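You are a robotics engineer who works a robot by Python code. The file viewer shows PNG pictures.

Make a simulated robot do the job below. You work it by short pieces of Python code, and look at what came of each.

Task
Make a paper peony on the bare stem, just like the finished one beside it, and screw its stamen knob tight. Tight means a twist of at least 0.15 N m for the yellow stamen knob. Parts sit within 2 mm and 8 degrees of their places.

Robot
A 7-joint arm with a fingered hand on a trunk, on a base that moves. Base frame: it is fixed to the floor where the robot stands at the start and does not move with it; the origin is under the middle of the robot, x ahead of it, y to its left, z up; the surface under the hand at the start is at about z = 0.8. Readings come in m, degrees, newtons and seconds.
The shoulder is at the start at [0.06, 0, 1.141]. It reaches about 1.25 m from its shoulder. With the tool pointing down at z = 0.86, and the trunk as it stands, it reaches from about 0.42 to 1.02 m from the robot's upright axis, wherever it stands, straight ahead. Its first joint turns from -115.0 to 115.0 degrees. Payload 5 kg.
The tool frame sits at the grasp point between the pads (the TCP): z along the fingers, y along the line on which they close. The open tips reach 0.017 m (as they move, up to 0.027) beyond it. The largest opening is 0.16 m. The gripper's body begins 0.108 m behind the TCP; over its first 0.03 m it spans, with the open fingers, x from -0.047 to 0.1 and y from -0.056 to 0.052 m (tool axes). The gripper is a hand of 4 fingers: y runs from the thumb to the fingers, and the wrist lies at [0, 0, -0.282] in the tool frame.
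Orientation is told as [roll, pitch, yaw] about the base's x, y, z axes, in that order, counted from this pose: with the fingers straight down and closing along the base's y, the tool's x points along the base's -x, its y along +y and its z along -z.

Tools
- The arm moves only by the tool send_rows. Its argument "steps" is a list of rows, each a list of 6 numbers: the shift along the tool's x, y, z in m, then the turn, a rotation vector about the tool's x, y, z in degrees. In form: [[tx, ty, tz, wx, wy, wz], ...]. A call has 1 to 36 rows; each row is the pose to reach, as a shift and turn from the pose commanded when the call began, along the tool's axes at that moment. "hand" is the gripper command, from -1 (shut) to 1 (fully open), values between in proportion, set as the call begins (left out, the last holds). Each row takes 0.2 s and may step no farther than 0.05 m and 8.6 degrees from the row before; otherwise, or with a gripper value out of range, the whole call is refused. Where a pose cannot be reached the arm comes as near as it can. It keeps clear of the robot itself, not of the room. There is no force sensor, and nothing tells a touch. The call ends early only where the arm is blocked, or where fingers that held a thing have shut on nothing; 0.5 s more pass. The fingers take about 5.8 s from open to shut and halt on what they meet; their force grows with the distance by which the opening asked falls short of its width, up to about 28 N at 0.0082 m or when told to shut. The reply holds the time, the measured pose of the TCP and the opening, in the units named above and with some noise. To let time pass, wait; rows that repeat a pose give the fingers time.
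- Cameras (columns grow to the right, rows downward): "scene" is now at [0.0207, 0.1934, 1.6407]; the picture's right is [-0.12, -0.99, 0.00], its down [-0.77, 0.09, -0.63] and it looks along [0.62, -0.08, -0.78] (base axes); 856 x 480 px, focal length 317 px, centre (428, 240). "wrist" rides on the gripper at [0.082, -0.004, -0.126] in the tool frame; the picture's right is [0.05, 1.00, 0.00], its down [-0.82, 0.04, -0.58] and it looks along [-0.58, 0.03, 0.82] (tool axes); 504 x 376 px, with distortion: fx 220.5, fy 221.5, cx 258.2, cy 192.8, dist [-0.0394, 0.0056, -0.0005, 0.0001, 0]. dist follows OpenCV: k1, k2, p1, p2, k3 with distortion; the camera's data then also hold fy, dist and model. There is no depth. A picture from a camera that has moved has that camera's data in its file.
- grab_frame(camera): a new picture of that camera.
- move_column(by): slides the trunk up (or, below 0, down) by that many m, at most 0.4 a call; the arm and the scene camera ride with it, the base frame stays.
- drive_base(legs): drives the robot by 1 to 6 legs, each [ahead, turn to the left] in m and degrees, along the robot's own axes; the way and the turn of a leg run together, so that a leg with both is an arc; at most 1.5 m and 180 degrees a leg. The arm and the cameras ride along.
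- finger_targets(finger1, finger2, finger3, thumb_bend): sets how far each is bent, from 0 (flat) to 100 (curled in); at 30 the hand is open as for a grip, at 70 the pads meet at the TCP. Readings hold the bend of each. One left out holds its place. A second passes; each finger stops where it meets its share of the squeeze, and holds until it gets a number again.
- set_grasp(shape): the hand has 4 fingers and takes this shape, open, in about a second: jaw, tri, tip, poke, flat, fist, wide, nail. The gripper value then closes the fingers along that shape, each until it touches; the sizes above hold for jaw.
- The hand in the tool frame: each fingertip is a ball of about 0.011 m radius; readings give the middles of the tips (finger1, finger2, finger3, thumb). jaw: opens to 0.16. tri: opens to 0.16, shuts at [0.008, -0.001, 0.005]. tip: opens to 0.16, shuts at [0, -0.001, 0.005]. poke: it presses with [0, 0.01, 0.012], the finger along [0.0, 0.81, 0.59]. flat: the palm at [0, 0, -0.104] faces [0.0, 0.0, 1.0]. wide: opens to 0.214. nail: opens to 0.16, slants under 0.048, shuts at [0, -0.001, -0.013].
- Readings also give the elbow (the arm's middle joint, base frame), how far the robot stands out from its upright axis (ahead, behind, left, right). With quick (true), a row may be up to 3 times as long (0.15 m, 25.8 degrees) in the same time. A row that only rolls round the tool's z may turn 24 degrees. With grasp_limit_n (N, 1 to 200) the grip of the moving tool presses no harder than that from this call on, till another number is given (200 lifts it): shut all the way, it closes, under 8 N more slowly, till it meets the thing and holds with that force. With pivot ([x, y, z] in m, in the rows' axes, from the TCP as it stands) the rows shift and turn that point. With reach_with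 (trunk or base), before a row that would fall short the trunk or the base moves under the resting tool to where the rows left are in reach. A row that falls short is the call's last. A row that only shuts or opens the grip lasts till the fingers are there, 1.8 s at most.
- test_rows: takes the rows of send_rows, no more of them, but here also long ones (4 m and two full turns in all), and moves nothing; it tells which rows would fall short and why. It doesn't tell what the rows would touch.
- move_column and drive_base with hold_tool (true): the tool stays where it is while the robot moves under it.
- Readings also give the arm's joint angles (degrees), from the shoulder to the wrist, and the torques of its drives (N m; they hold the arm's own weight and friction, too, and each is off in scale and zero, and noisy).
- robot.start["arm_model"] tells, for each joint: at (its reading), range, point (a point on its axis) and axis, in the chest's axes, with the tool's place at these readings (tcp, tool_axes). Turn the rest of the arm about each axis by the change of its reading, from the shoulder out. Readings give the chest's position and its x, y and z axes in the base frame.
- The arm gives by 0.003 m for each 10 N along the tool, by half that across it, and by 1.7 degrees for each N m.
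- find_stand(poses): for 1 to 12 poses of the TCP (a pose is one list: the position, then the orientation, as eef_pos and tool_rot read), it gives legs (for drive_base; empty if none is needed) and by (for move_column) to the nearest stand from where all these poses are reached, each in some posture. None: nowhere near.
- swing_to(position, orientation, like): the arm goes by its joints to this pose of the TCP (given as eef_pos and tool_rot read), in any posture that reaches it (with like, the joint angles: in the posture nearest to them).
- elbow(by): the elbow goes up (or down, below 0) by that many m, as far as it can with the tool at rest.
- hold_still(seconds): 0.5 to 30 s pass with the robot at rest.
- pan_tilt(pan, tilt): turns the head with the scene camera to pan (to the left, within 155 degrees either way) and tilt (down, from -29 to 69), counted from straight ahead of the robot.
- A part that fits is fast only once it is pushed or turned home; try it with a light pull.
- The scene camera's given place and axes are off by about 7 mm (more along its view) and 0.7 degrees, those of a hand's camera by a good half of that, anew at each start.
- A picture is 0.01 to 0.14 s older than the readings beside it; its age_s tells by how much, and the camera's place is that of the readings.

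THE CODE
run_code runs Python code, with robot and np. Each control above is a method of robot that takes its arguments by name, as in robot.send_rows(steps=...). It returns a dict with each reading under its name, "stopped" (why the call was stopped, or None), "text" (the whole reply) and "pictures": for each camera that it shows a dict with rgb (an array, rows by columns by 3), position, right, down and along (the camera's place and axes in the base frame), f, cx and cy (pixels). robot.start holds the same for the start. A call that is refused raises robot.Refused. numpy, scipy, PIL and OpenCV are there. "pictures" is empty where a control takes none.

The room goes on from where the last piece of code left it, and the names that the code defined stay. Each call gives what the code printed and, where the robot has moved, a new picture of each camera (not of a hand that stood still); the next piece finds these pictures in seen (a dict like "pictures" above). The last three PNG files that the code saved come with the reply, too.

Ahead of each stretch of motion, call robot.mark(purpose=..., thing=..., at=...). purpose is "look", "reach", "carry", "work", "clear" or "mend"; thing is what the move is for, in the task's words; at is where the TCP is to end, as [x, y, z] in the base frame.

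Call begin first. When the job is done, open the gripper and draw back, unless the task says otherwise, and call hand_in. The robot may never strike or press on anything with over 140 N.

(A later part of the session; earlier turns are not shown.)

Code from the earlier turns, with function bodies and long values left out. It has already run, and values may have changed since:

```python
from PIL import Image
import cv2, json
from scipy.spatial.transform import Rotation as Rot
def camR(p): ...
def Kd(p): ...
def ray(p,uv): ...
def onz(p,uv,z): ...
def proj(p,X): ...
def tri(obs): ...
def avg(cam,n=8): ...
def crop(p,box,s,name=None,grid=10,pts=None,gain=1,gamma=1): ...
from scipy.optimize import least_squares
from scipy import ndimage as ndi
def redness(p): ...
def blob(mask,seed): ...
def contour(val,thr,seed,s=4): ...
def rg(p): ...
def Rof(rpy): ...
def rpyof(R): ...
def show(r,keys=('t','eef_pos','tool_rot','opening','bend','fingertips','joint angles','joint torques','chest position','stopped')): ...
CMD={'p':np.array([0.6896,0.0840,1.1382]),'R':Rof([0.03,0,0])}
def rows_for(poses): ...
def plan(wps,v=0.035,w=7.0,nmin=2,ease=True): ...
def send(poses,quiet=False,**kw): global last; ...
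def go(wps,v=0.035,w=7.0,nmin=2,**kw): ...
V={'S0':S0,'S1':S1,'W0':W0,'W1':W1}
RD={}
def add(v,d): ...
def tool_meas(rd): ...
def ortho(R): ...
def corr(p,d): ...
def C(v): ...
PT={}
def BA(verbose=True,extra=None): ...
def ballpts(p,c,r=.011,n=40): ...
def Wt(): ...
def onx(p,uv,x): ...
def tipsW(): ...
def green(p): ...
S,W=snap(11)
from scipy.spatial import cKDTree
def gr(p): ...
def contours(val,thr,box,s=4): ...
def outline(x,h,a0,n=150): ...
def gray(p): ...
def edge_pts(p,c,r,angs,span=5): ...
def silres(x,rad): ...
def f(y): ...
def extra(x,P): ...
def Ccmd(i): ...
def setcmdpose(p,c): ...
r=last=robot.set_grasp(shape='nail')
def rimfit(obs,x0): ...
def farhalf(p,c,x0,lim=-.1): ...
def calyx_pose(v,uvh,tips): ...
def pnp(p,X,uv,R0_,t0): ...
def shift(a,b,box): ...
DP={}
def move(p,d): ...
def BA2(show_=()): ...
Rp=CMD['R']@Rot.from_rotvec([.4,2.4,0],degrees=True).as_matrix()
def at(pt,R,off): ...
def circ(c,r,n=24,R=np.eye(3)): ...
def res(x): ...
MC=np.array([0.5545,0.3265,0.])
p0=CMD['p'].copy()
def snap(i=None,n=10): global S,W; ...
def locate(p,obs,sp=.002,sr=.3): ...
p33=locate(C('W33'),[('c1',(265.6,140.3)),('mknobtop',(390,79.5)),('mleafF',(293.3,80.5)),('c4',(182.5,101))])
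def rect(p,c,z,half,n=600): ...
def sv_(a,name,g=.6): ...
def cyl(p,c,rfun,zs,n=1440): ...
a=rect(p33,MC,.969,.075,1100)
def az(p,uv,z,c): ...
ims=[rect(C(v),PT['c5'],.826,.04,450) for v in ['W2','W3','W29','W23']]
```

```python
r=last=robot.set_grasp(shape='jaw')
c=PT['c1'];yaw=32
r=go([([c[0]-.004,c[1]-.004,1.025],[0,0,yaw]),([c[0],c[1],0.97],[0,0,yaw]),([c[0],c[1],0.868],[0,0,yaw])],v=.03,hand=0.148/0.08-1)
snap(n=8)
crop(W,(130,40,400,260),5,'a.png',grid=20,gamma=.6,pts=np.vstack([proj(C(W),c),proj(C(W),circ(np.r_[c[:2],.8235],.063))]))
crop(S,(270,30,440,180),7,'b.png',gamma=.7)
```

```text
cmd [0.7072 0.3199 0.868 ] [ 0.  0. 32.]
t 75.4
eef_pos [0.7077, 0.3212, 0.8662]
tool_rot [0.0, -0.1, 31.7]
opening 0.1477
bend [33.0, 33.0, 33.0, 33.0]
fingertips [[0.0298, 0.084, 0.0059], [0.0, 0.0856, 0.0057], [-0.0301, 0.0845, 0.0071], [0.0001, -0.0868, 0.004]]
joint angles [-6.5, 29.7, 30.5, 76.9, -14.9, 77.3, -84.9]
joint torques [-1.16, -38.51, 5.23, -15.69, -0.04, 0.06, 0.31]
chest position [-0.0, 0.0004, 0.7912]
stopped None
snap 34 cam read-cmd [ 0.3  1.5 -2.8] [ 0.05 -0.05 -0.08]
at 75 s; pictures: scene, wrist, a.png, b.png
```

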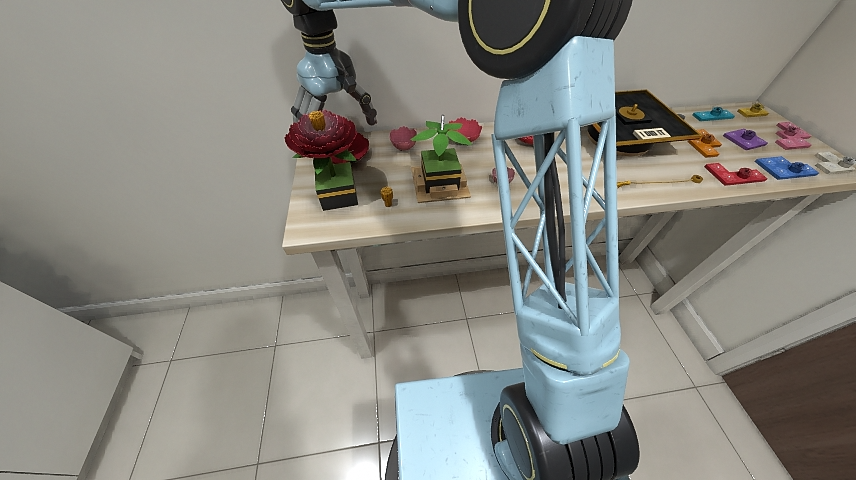

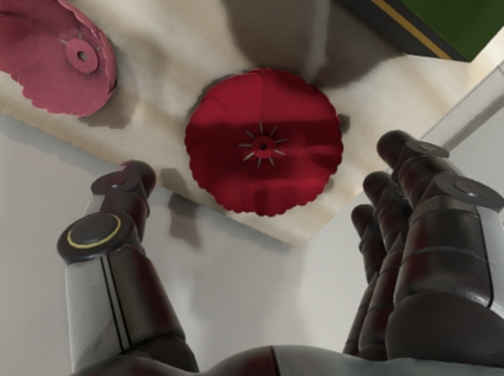

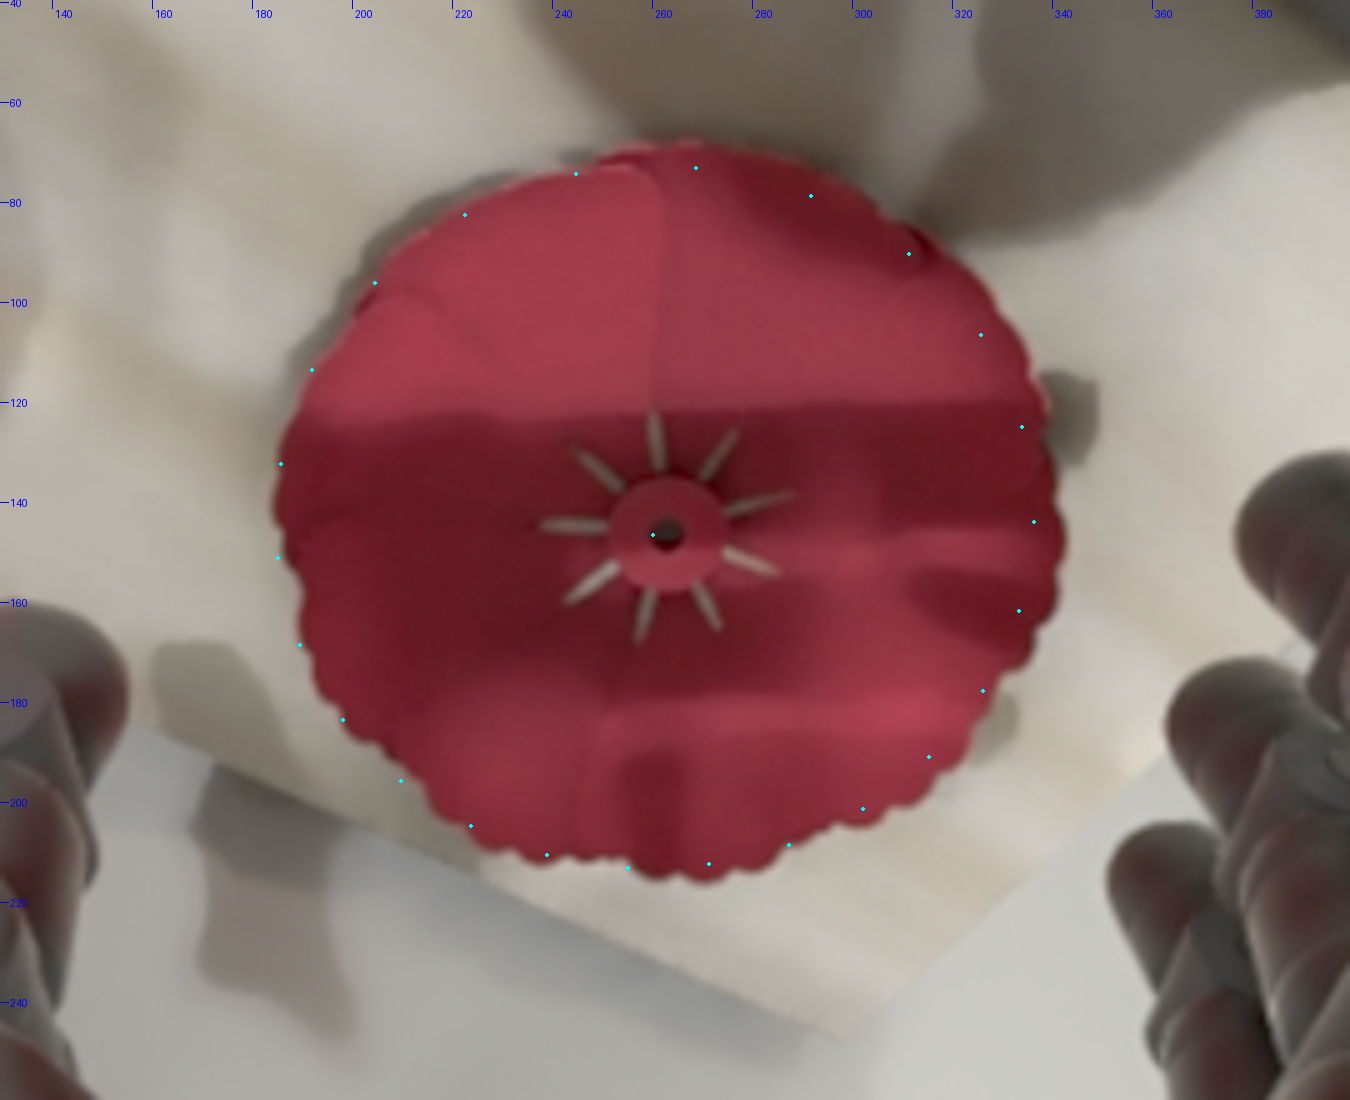

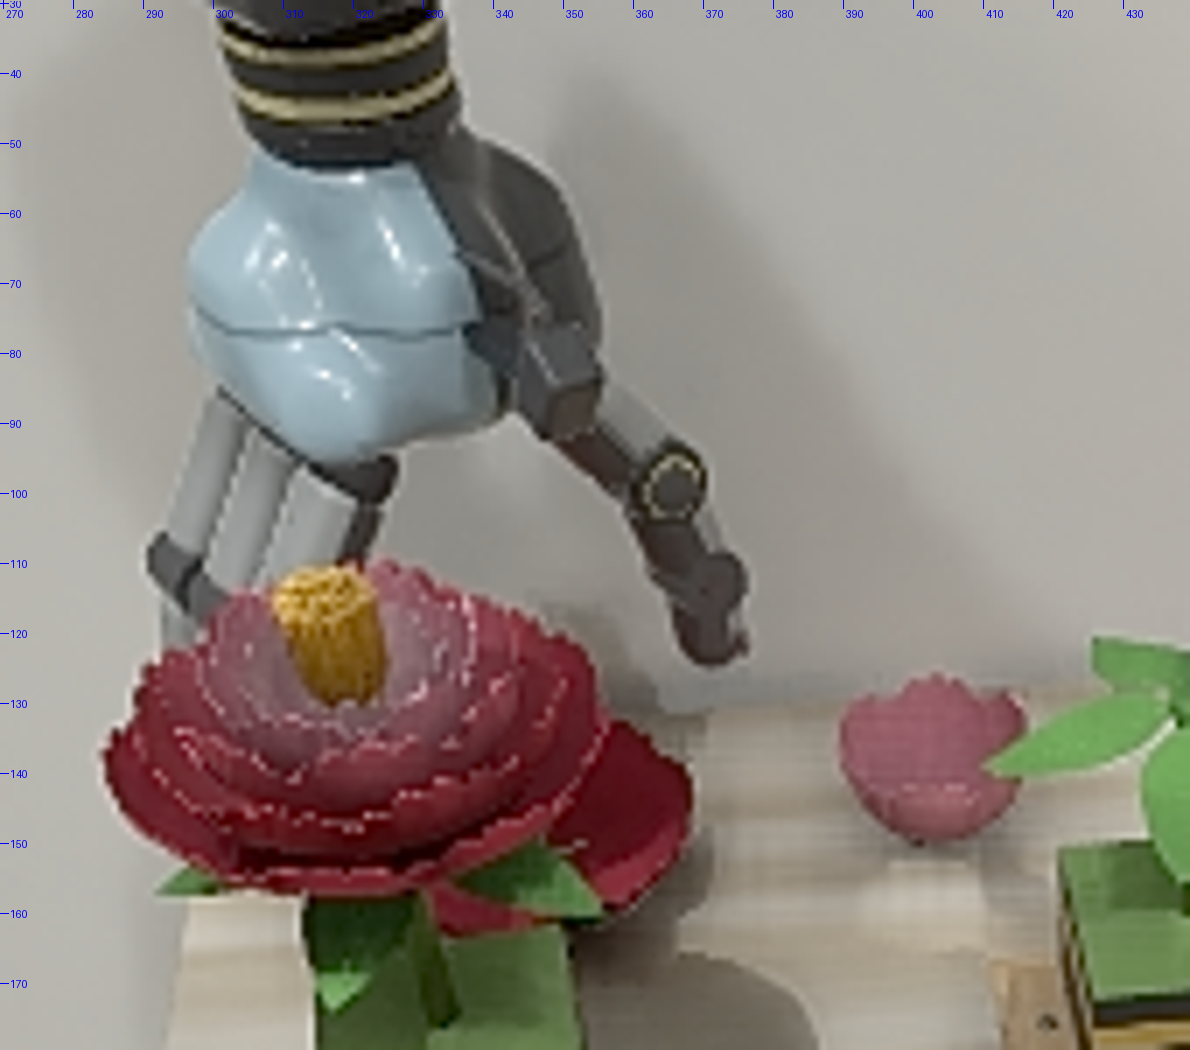

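```python
c=onz(C(W),(263,146.3),.8033+.0023);print(c)
r=go([([c[0],c[1],0.823],[0,0,yaw])],v=.016,hand=0.142/0.08-1)
snap(n=8)
crop(W,(130,40,400,280),4,'a.png',grid=20,gamma=.6,pts=np.vstack([proj(C(W),c),proj(C(W),circ(np.r_[c[:2],.826],.063))]))
def redcentre(z,th=30,seed=None):
    p=C(W);ct=contour(rg(p),th,proj(p,np.r_[CMD['p'][:2],z]) if seed is None else seed);q=onz(p,ct,z)[:,:2]
    s=least_squares(lambda x:(np.linalg.norm(q-x[:2],axis=1)-x[2])*1e3,np.r_[q.mean(0),.04],x_scale=.001,loss='cauchy');return s.x
print(redcentre(.826,20,(262,215)))
```

```text
[0.7049 0.3213 0.8056]
cmd [0.7049 0.3213 0.823 ] [ 0.  0. 32.]
t 77.0
eef_pos [0.7046, 0.32, 0.8209]
tool_rot [0.1, -0.1, 31.7]
opening 0.141
bend [34.0, 34.0, 35.0, 35.0]
fingertips [[0.0305, 0.0822, 0.0064], [0.0001, 0.0826, 0.0071], [-0.0302, 0.0814, 0.0058], [-0.0003, -0.0828, 0.0042]]
joint angles [-6.3, 30.3, 30.1, 81.7, -15.3, 72.0, -84.1]
joint torques [-1.35, -38.86, 5.24, -15.74, -0.12, 0.02, 0.31]
chest position [-0.0, 0.0003, 0.7911]
stopped None
snap 35 cam read-cmd [-0.4 -2.  -1. ] [ 0.1  -0.05 -0.18]
[0.7068 0.3232 0.065 ]
at 77 s; pictures: scene, wrist, a.png
```

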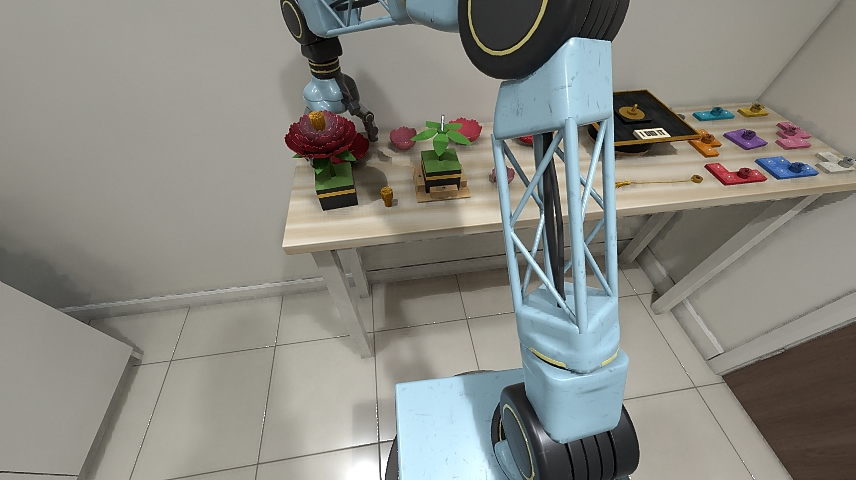

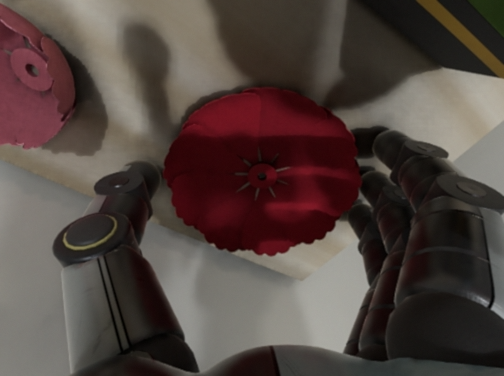

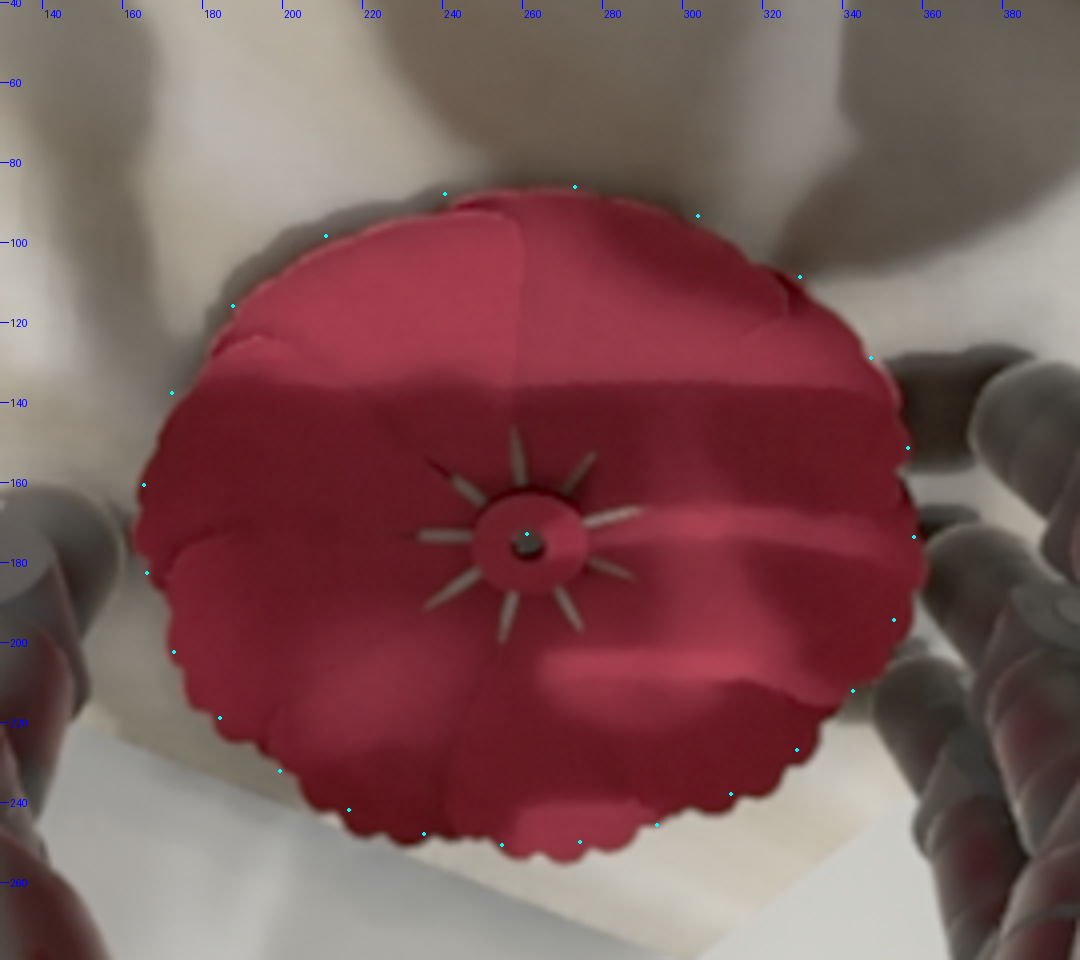

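```python
p0=CMD['p']+[.0016,.0014,0]
r=send([(p0,CMD['R'])]*6,hand=-1,grasp_limit_n=6)
snap(n=8)
crop(W,(130,40,400,280),4,'a.png',grid=20,gamma=.6)
robot.mark(purpose='carry',thing='largest petal cup',at=[.572,.097,.96])
r=send([(p0+[0,0,d],CMD['R']) for d in (.001,.004,.01,.018,.026,.03)])
snap(n=8)
crop(W,(130,40,400,280),4,'b.png',grid=20,gamma=.6)
```

```text
cmd [0.7065 0.3227 0.823 ] [ 0.  0. 32.]
t 78.7
eef_pos [0.7064, 0.3225, 0.8197]
tool_rot [0.1, -0.1, 31.7]
opening 0.1169
bend [43.0, 38.0, 44.0, 39.0]
fingertips [[0.0298, 0.0634, 0.0063], [0.0, 0.0744, 0.0072], [-0.0308, 0.0638, 0.0053], [-0.0004, -0.0773, 0.0042]]
joint angles [-6.5, 30.6, 30.0, 81.1, -15.5, 72.2, -84.0]
joint torques [-1.89, -38.66, 5.22, -15.69, -0.08, 0.0, 0.29]
chest position [-0.0, 0.0003, 0.7911]
stopped None
snap 36 cam read-cmd [ 0.5 -0.1 -2.2] [ 0.19 -0.06 -0.12]
cmd [0.7065 0.3227 0.853 ] [ 0.  0. 32.]
t 80.3
eef_pos [0.7059, 0.3222, 0.8521]
tool_rot [0.1, -0.2, 31.7]
opening 0.1105
bend [45.0, 40.0, 44.0, 42.0]
fingertips [[0.0299, 0.0611, 0.0059], [-0.0003, 0.0715, 0.0053], [-0.0302, 0.0622, 0.006], [0.0001, -0.0719, 0.0039]]
joint angles [-6.6, 29.8, 30.3, 78.4, -15.0, 75.6, -84.5]
joint torques [-1.84, -37.14, 4.52, -16.05, -0.23, 0.13, 0.39]
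chest position [-0.0001, 0.0003, 0.7911]
stopped None
snap 37 cam read-cmd [-0.5  0.4 -0.7] [ 0.06 -0.02 -0.17]
at 80 s; pictures: scene, wrist, a.png, b.png
```

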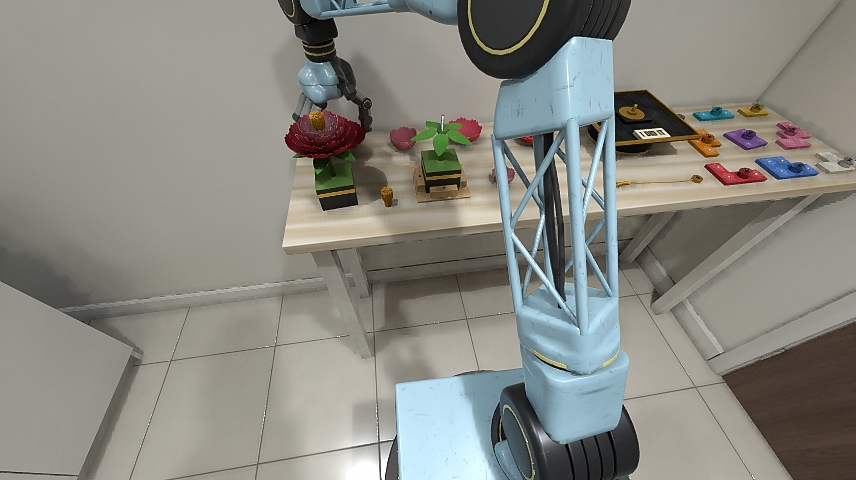

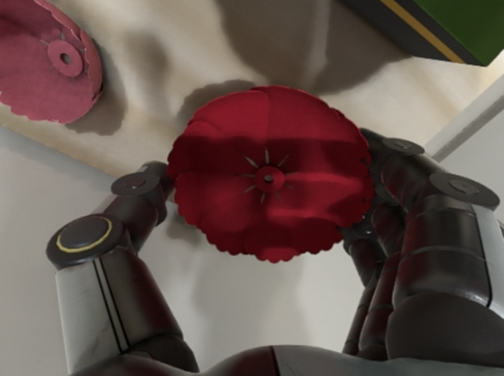

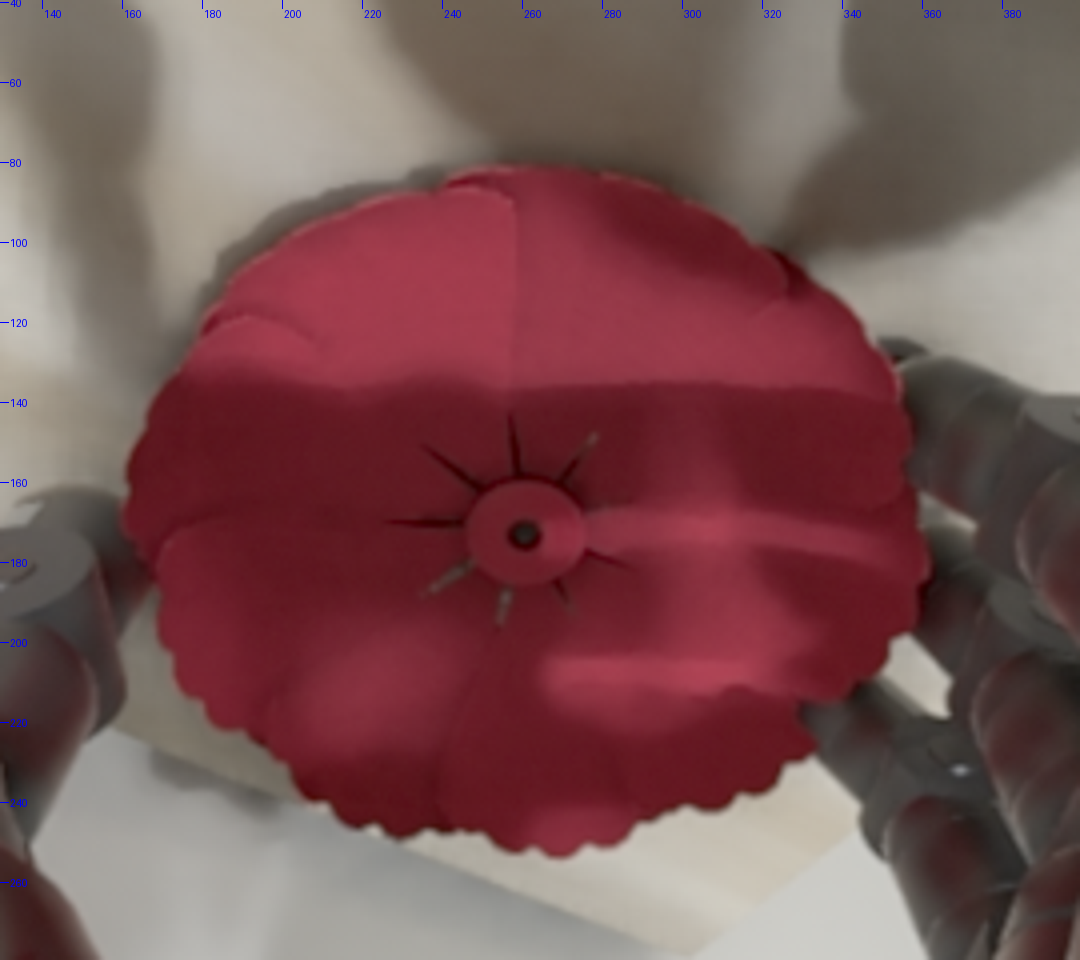

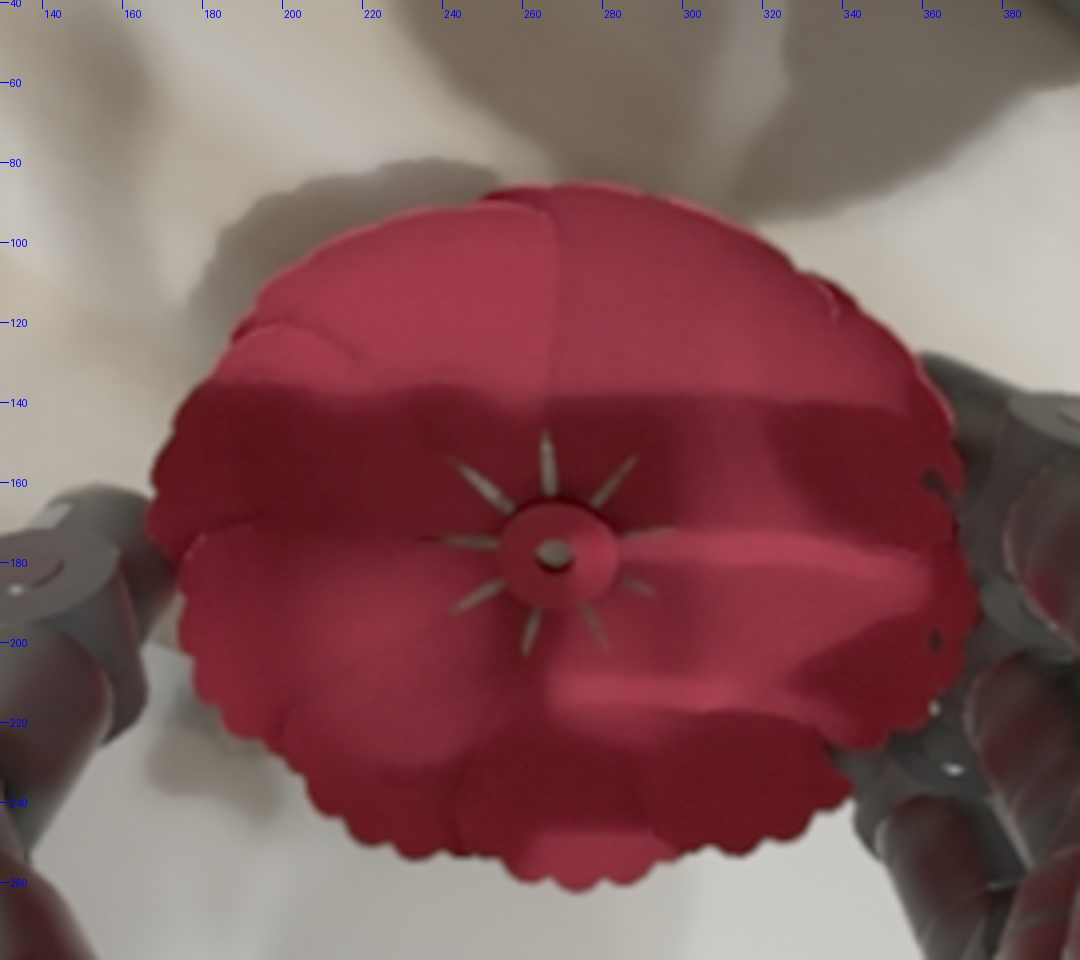

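```python
yaw=5
Rp=Rof([0,0,yaw]); hubT=np.array([0.001,0.005,0.008])
PIN=np.array([0.5721,0.0971,0.9705])
r=go([([.712,.319,.93],[0,0,32]),([.712,.305,1.01],[0,0,32]),([.66,.19,1.035],[0,0,18]),at(PIN+[0.004,0.004,.04],Rp,hubT),at(PIN+[0,0,.025],Rp,hubT)],v=.03)
snap(n=12)
crop(W,(110,20,504,280),4,'a.png',grid=20,gamma=.6,pts=[proj(C(W),PT[k]) for k in PT])
crop(S,(385,60,505,165),10,'b.png',gamma=.6)
```

```text
cmd [0.5735 0.0922 1.0035] [0. 0. 5.]
t 83.9
eef_pos [0.574, 0.0912, 1.0026]
tool_rot [-0.2, 0.3, 4.8]
opening 0.1105
bend [45.0, 40.0, 44.0, 42.0]
fingertips [[0.0299, 0.0611, 0.0059], [-0.0003, 0.0715, 0.0053], [-0.0302, 0.0622, 0.006], [0.0001, -0.0719, 0.0039]]
joint angles [11.3, 2.1, 22.3, 94.0, -0.9, 84.2, -83.9]
joint torques [-2.07, -20.03, 0.95, -16.24, -0.25, 0.21, 0.41]
chest position [-0.0001, 0.0003, 0.7912]
stopped None
snap 38 cam read-cmd [ 0.4 -0.1 -0.1] [ 0.04  0.16 -0.  ]
at 84 s; pictures: scene, wrist, a.png, b.png
```

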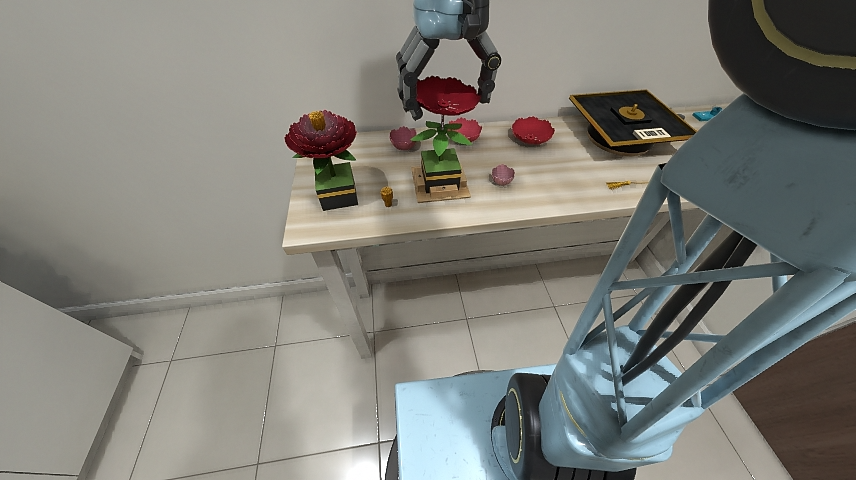

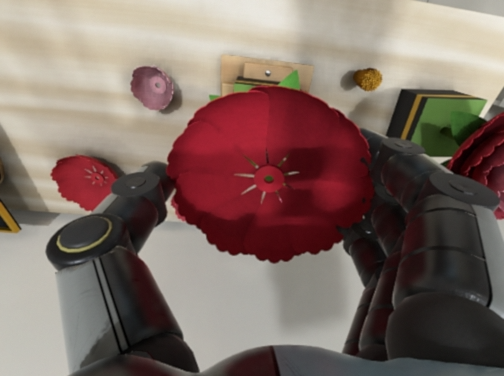

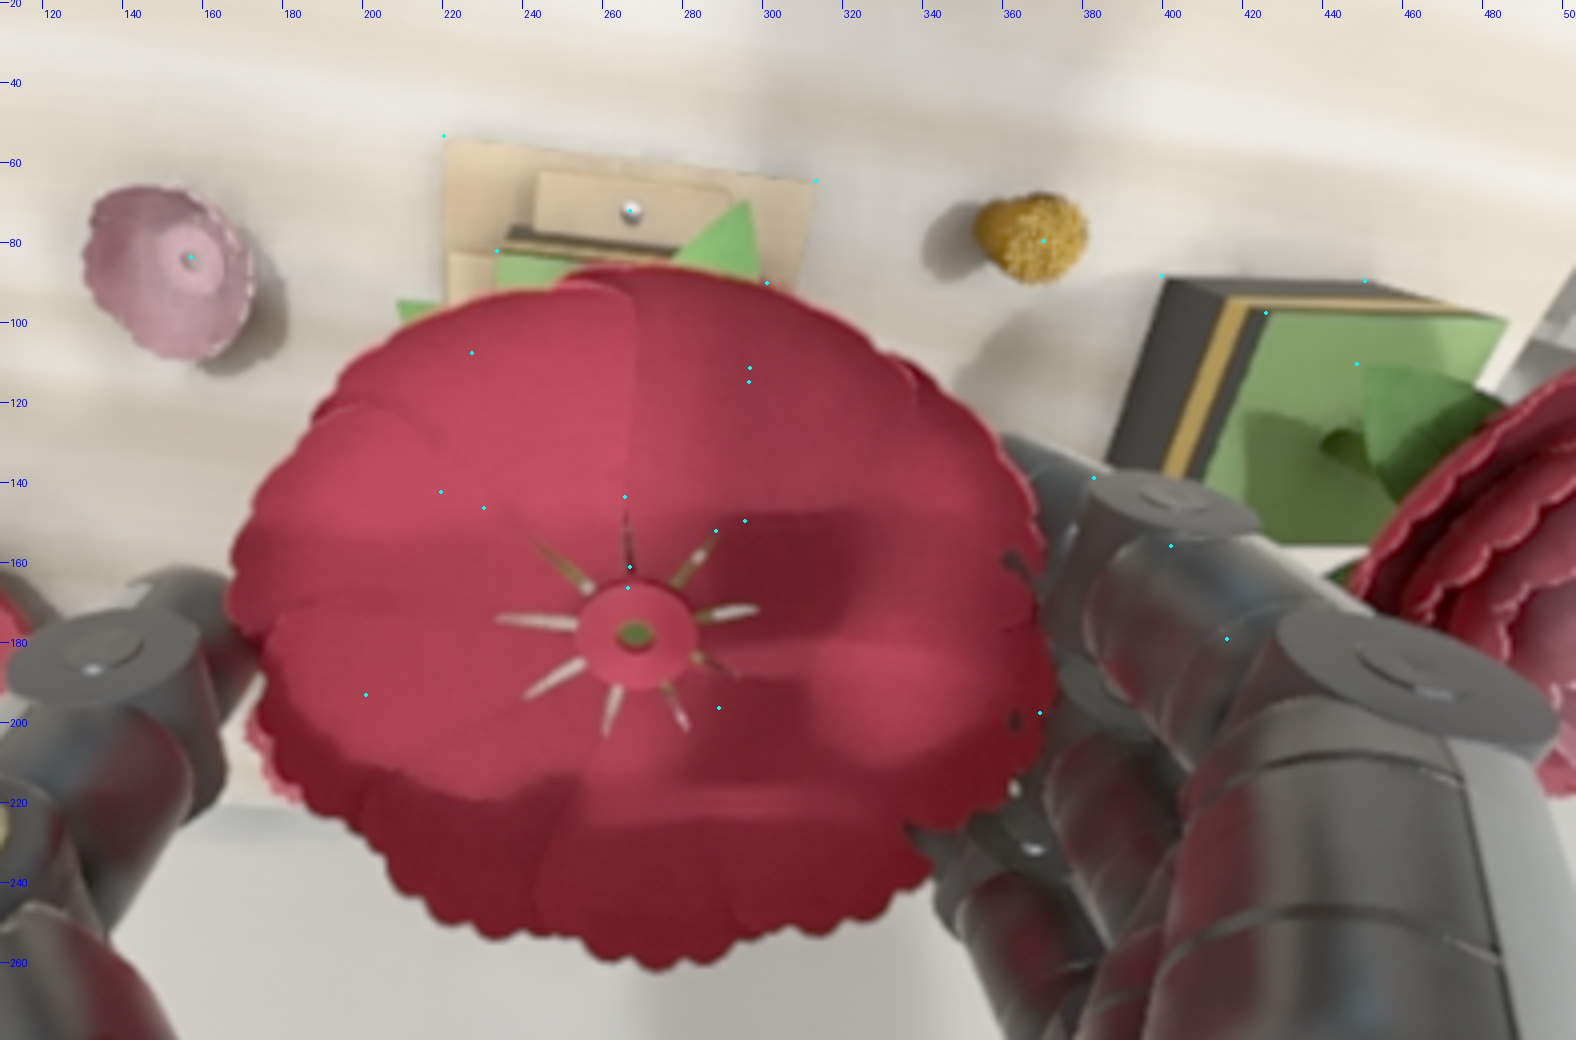

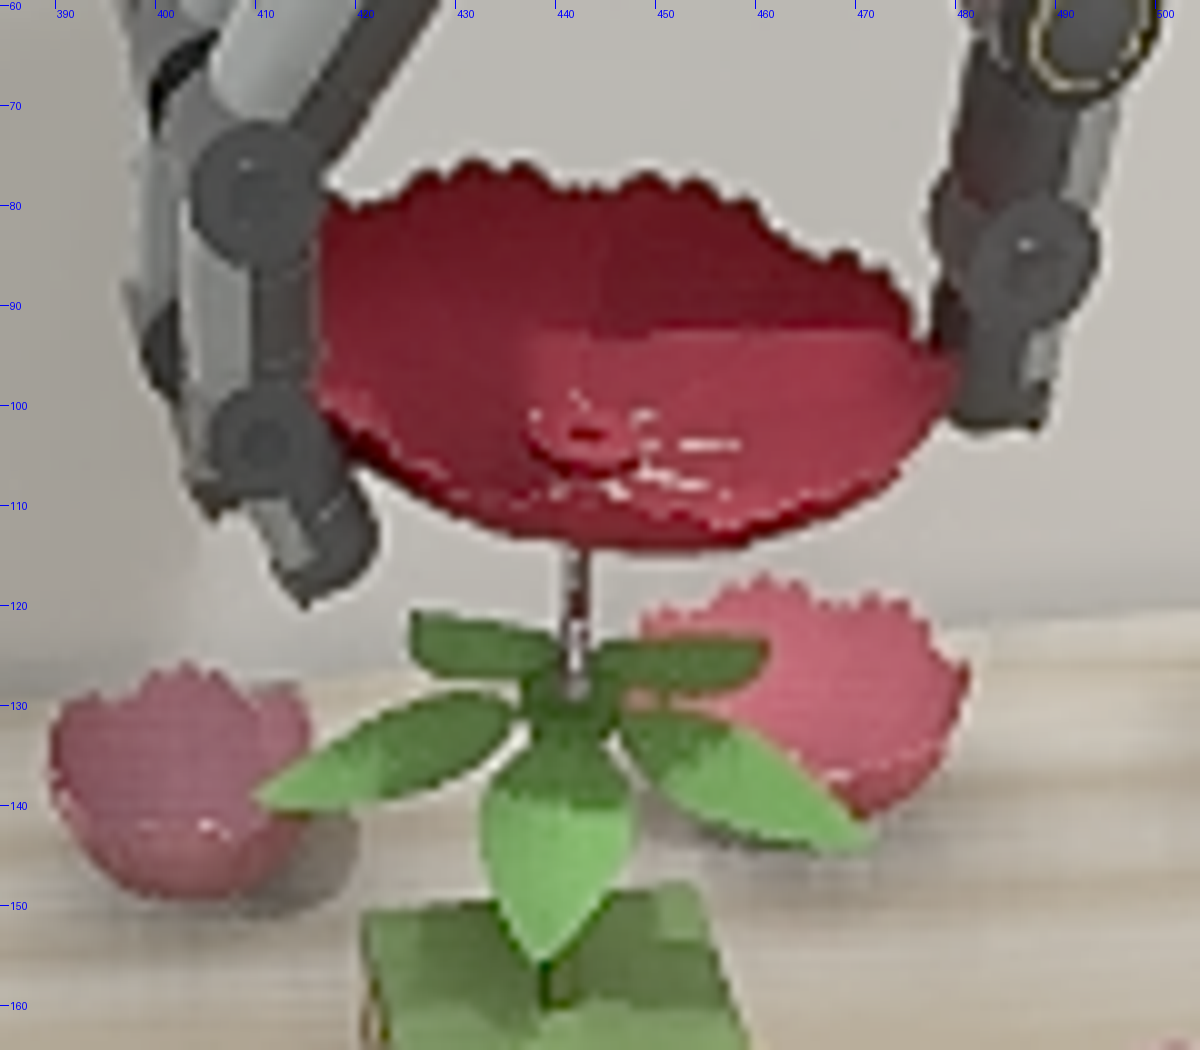

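```python
REF={v:move(C(v),DP[v]) for v in ['W28','W29']}
FEAT={'W28':['brdNR','brdNL','potNR','mbNR','mtNR','mbFR','knobtop'],'W29':['brdNR','brdNL','potNR','scrL','mbNR','mtNR','mbFR','mtFR','c5','knobtop']}
def match(p,ref,X,h=7,sr=5):
    u=proj(p,X);u0=np.round(u).astype(int)
    if not(h+sr<u0[0]<504-h-sr-1 and h+sr<u0[1]<376-h-sr-1): return None
    gx,gy=np.meshgrid(np.arange(-h,h+1)+u0[0],np.arange(-h,h+1)+u0[1])
    q=proj(ref,onz(p,np.c_[gx.ravel(),gy.ravel()],X[2])).astype(np.float32).reshape(2*h+1,2*h+1,2)
    T=cv2.remap(np.asarray(ref['rgb'],np.float32),q[...,0],q[...,1],cv2.INTER_CUBIC)
    I=np.asarray(p['rgb'],np.float32)[u0[1]-h-sr:u0[1]+h+sr+1,u0[0]-h-sr:u0[0]+h+sr+1]
    m=cv2.matchTemplate(np.ascontiguousarray(I),T,cv2.TM_CCOEFF_NORMED);y,x=np.unravel_index(m.argmax(),m.shape)
    if not(0<x<2*sr and 0<y<2*sr) or m.max()<.9: return None
    dx,dy=np.meshgrid([-1,0,1],[-1,0,1]);dx=dx.ravel();dy=dy.ravel()
    c=np.linalg.lstsq(np.c_[dx*dx,dy*dy,dx*dy,dx,dy,np.ones(9)],m[y-1:y+2,x-1:x+2].ravel(),rcond=None)[0]
    d=np.linalg.solve([[2*c[0],c[2]],[c[2],2*c[1]]],-c[3:5])
    return u+[x-sr,y-sr]+d if abs(d).max()<1.2 else None
def autoloc(w,skip=()):
    p=C(w);obs=[]
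    for v,l in FEAT.items():
        for k in l:
            if k in skip: continue
            u=match(p,REF[v],PT[k])
            if u is not None: obs.append((k,u))
    X=np.array([PT[k] for k,uv in obs]);U=np.array([uv for k,uv in obs])
    s=least_squares(lambda d:np.r_[(proj(move(p,d),X)-U).ravel()/.3,(d[:3]-[0,0,-.001])/.001,d[3:]/np.radians(.15)],np.zeros(6),x_scale=.001,loss='soft_l1')
    print('autoloc',[k for k,u in obs],np.round(s.x[:3]*1e3,2),np.round(np.degrees(s.x[3:]),2),'rms px',np.std(s.fun[:-6]*.3).round(2))
    q=move(p,s.x); Rd=Rot.from_rotvec(s.x[3:]).as_matrix()
    return q,(lambda X: p['position']+Rd.T@(np.array(X)-q['position']))   # true -> commanded frame
def chroma(p):
    a=np.asarray(p['rgb'],float); return (a[...,0]-a[...,1])/(a[...,0]+a[...,1]+10)
def rimcontour(p,seed,th):
    c=contour(rg(p),th,seed)[::4]; c=ndi.gaussian_filter1d(c,2,axis=0,mode='wrap')
    t=np.roll(c,-2,0)-np.roll(c,2,0);n=np.c_[t[:,1],-t[:,0]];n/=np.linalg.norm(n,axis=1,keepdims=True)+1e-9
    if ((c-c.mean(0))*n).sum()<0:n=-n
    s=np.arange(-3,3.01,.1);q=c[:,None]+s[None,:,None]*n[:,None]
    g=ndi.map_coordinates(rg(p),[q[...,1],q[...,0]],order=3);d=np.gradient(ndi.gaussian_filter1d(g,6,axis=1),axis=1)
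    return c+s[d.argmin(1)][:,None]*n
def cupmodel(v,uvh,zh,seed,th):
    wt=Wt();h=onz(wt,uvh,zh);c=rimcontour(V[v],seed,th)
    s=least_squares(lambda x:(np.linalg.norm(onz(wt,c,zh-x[0])[:,:2]-h[:2],axis=1)-x[1])*1e3,[.022,.04],x_scale=.001,loss='cauchy');print('model: hub',h,'rim',s.x)
    return onz(wt,c,zh-s.x[0])-h
def cuppose(Xm,v,uvh,seed,th,t0,ang0=0):
    wt=Wt();c=rimcontour(V[v],seed,th);cc=np.vstack([c+(np.roll(c,-1,0)-c)*f for f in np.arange(0,1,.2)]);T=cKDTree(cc)
    def res(x):
        return np.r_[T.query(proj(wt,Xm@Rot.from_rotvec(x[3:]).as_matrix().T+x[:3]))[0],np.repeat(proj(wt,x[:3])-uvh,40)]
    best=min((least_squares(res,np.r_[onz(wt,uvh,t0+dz),0,0,np.radians(a+ang0)],x_scale=[.001]*3+[.02]*3,loss='cauchy',f_scale=.7) for dz in(-.004,0,.004) for a in (-3,0,3)),key=lambda s:s.cost)
    x=best.x;print('pose: hub',x[:3],'rot',np.degrees(x[3:]),'med px',np.median(best.fun[:-80]).round(2))
    return x[:3],Rot.from_rotvec(x[3:]).as_matrix()
Xm=cupmodel('W35',(261.6,175.5),.0172,(262,215),18)
hubT,RT=cuppose(Xm,'W38',(268.4,178.3),(262,215),25,.008)
p,tocmd=autoloc(W)
H,er=tri([(p,(268.4,178.3)),(C(S),(443.2,103))]);print('tri hub',H,er,CMD['R'].T@(tocmd(H)-CMD['p']))
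print('pin cmd',tocmd(PIN))
crop(W,(150,70,390,270),5,'a.png',gamma=.6,pts=proj(Wt(),Xm[::4]@RT.T+hubT))
crop(W,(248,158,290,198),20,'b.png',grid=5,gamma=.6,pts=proj(Wt(),np.vstack([circ(hubT,.0035,R=RT),circ(hubT,.0115,R=RT)])))
```

```text
model: hub [-0.002   0.0004  0.0172] rim [0.0208 0.0641]
pose: hub [-0.      0.0051  0.0101] rot [-5.6    -0.3617  1.0366] med px 0.34
autoloc ['brdNR', 'mbNR', 'brdNR', 'brdNL', 'mbNR'] [-0.05 -0.19 -1.34] [-0.04  0.01 -0.08] rms px 0.37
tri hub [0.5725 0.0966 0.9926] [array([-0.1, -0.1]), array([-0.1, -0. ])] [0.0006 0.0049 0.0095]
pin cmd [0.5721 0.0975 0.9719]
at 84 s; pictures: a.png, b.png
```

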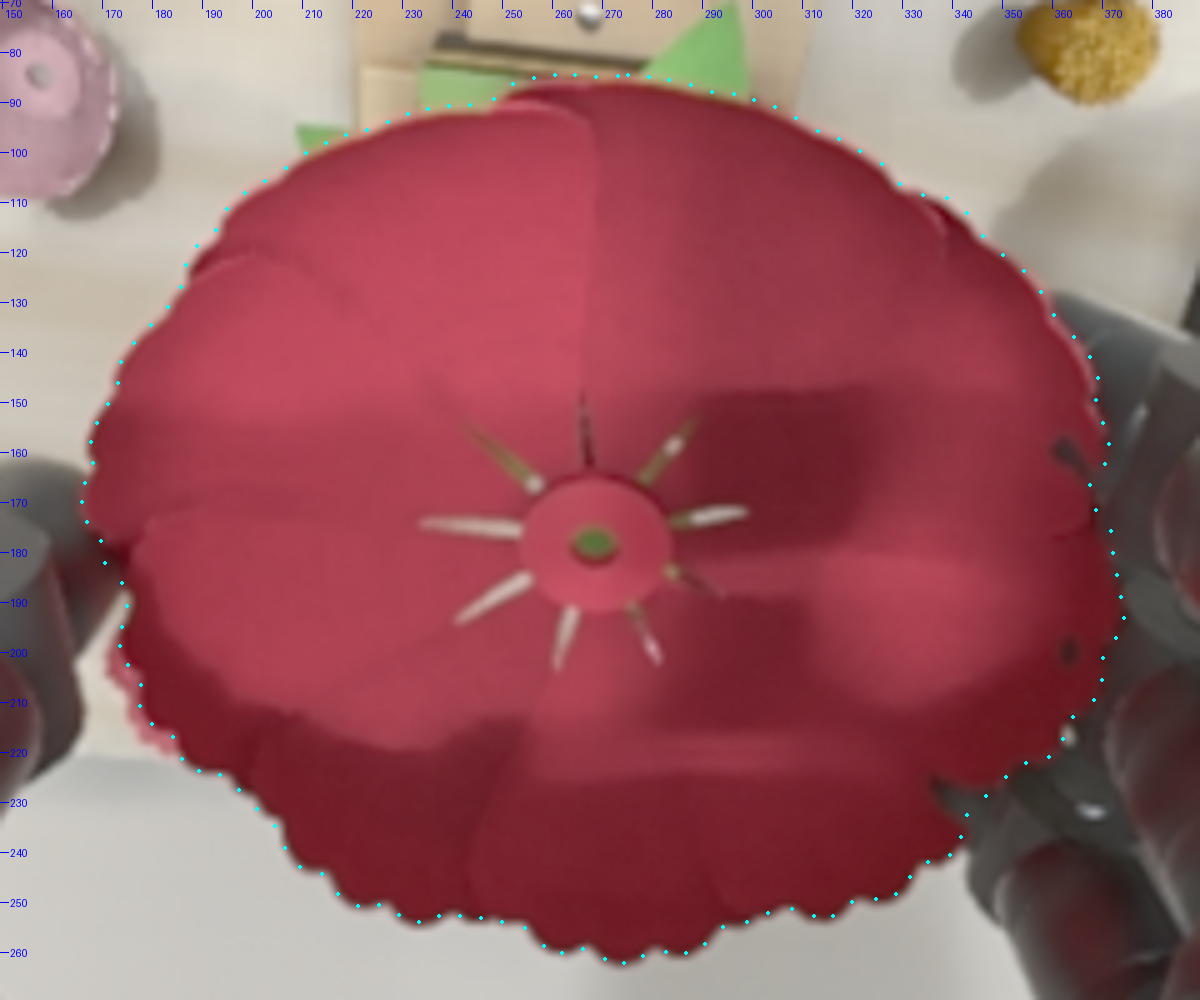

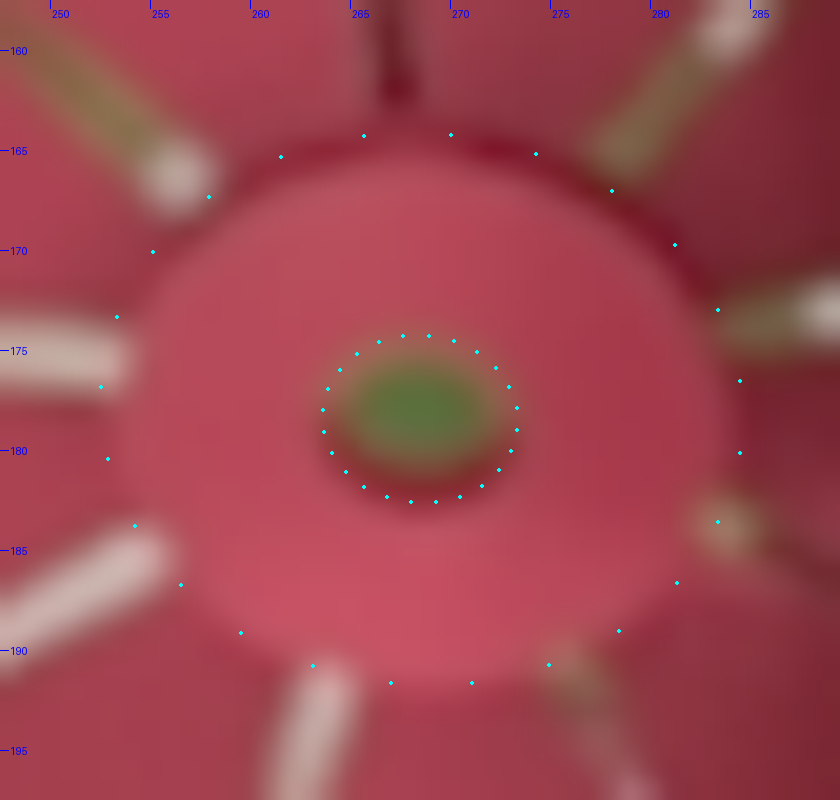

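```python
hubT=onz(Wt(),(268.5,178.9),.0098);pc=tocmd(PIN)
def level(RT,yaw):
    n=RT[:,2];ax=np.cross(n,[0,0,1]);return Rof([0,0,yaw])@Rot.from_rotvec(ax/np.linalg.norm(ax)*np.arccos(n[2])).as_matrix()
Rp=level(RT,5.5);print((Rp@RT)[:,2])
robot.mark(purpose='carry',thing='largest petal cup',at=at(pc-[0,0,.026],Rp,hubT)[0].tolist())
r=go([at(pc+[0,0,.012],Rp,hubT),at(pc+[0,0,.0052],Rp,hubT)],v=.008,w=3)
def check(n=12,skip=()):
    global p,tocmd
    snap(n=n);p,tocmd=autoloc(W,skip);d=tocmd(PIN)-(CMD['p']+CMD['R']@hubT);print('pin-hub',np.round(d*1e3,2))
    u=np.round(proj(Wt(),hubT)).astype(int)
    a=crop(W,(u[0]-20,u[1]-20,u[0]+20,u[1]+20),18,None,grid=5,gamma=.6,pts=np.vstack([proj(Wt(),circ(hubT,.0035,R=RT,n=12)),proj(p,circ(PIN,.0023,n=10))]))
    b=crop(W,(u[0]-20,u[1]-20,u[0]+20,u[1]+20),18,None,grid=5,gamma=.6)
    Image.fromarray(np.hstack([a,b])).save('a.png')
    Ht=PIN-d
    crop(S,(390,70,500,165),10,'b.png',gamma=.6,pts=[proj(C(S),Ht)])
    return d
d=check()
```

```text
[ 0. -0. -1.]
cmd [0.5724 0.0934 0.9873] [-5.5965  0.4118  5.4799]
t 85.2
eef_pos [0.5735, 0.0937, 0.9858]
tool_rot [-5.6, 0.1, 5.3]
opening 0.1105
bend [45.0, 40.0, 44.0, 42.0]
fingertips [[0.0299, 0.0611, 0.0059], [-0.0003, 0.0715, 0.0053], [-0.0302, 0.0622, 0.006], [0.0001, -0.0719, 0.0039]]
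joint angles [9.4, 2.4, 23.5, 95.9, -6.4, 83.0, -80.5]
joint torques [-1.89, -20.9, 0.28, -16.82, -0.18, 0.27, 0.4]
chest position [-0.0001, 0.0003, 0.7912]
stopped None
snap 39 cam read-cmd [-0.2  0.2 -1.2] [ 0.06 -0.11 -0.03]
autoloc ['brdNR', 'mbNR', 'brdNR', 'brdNL', 'mbNR'] [ 0.41 -0.2  -1.54] [ 0.02 -0.05 -0.18] rms px 0.62
pin-hub [-0.6   0.   -5.11]
at 85 s; pictures: scene, wrist, a.png, b.png
```

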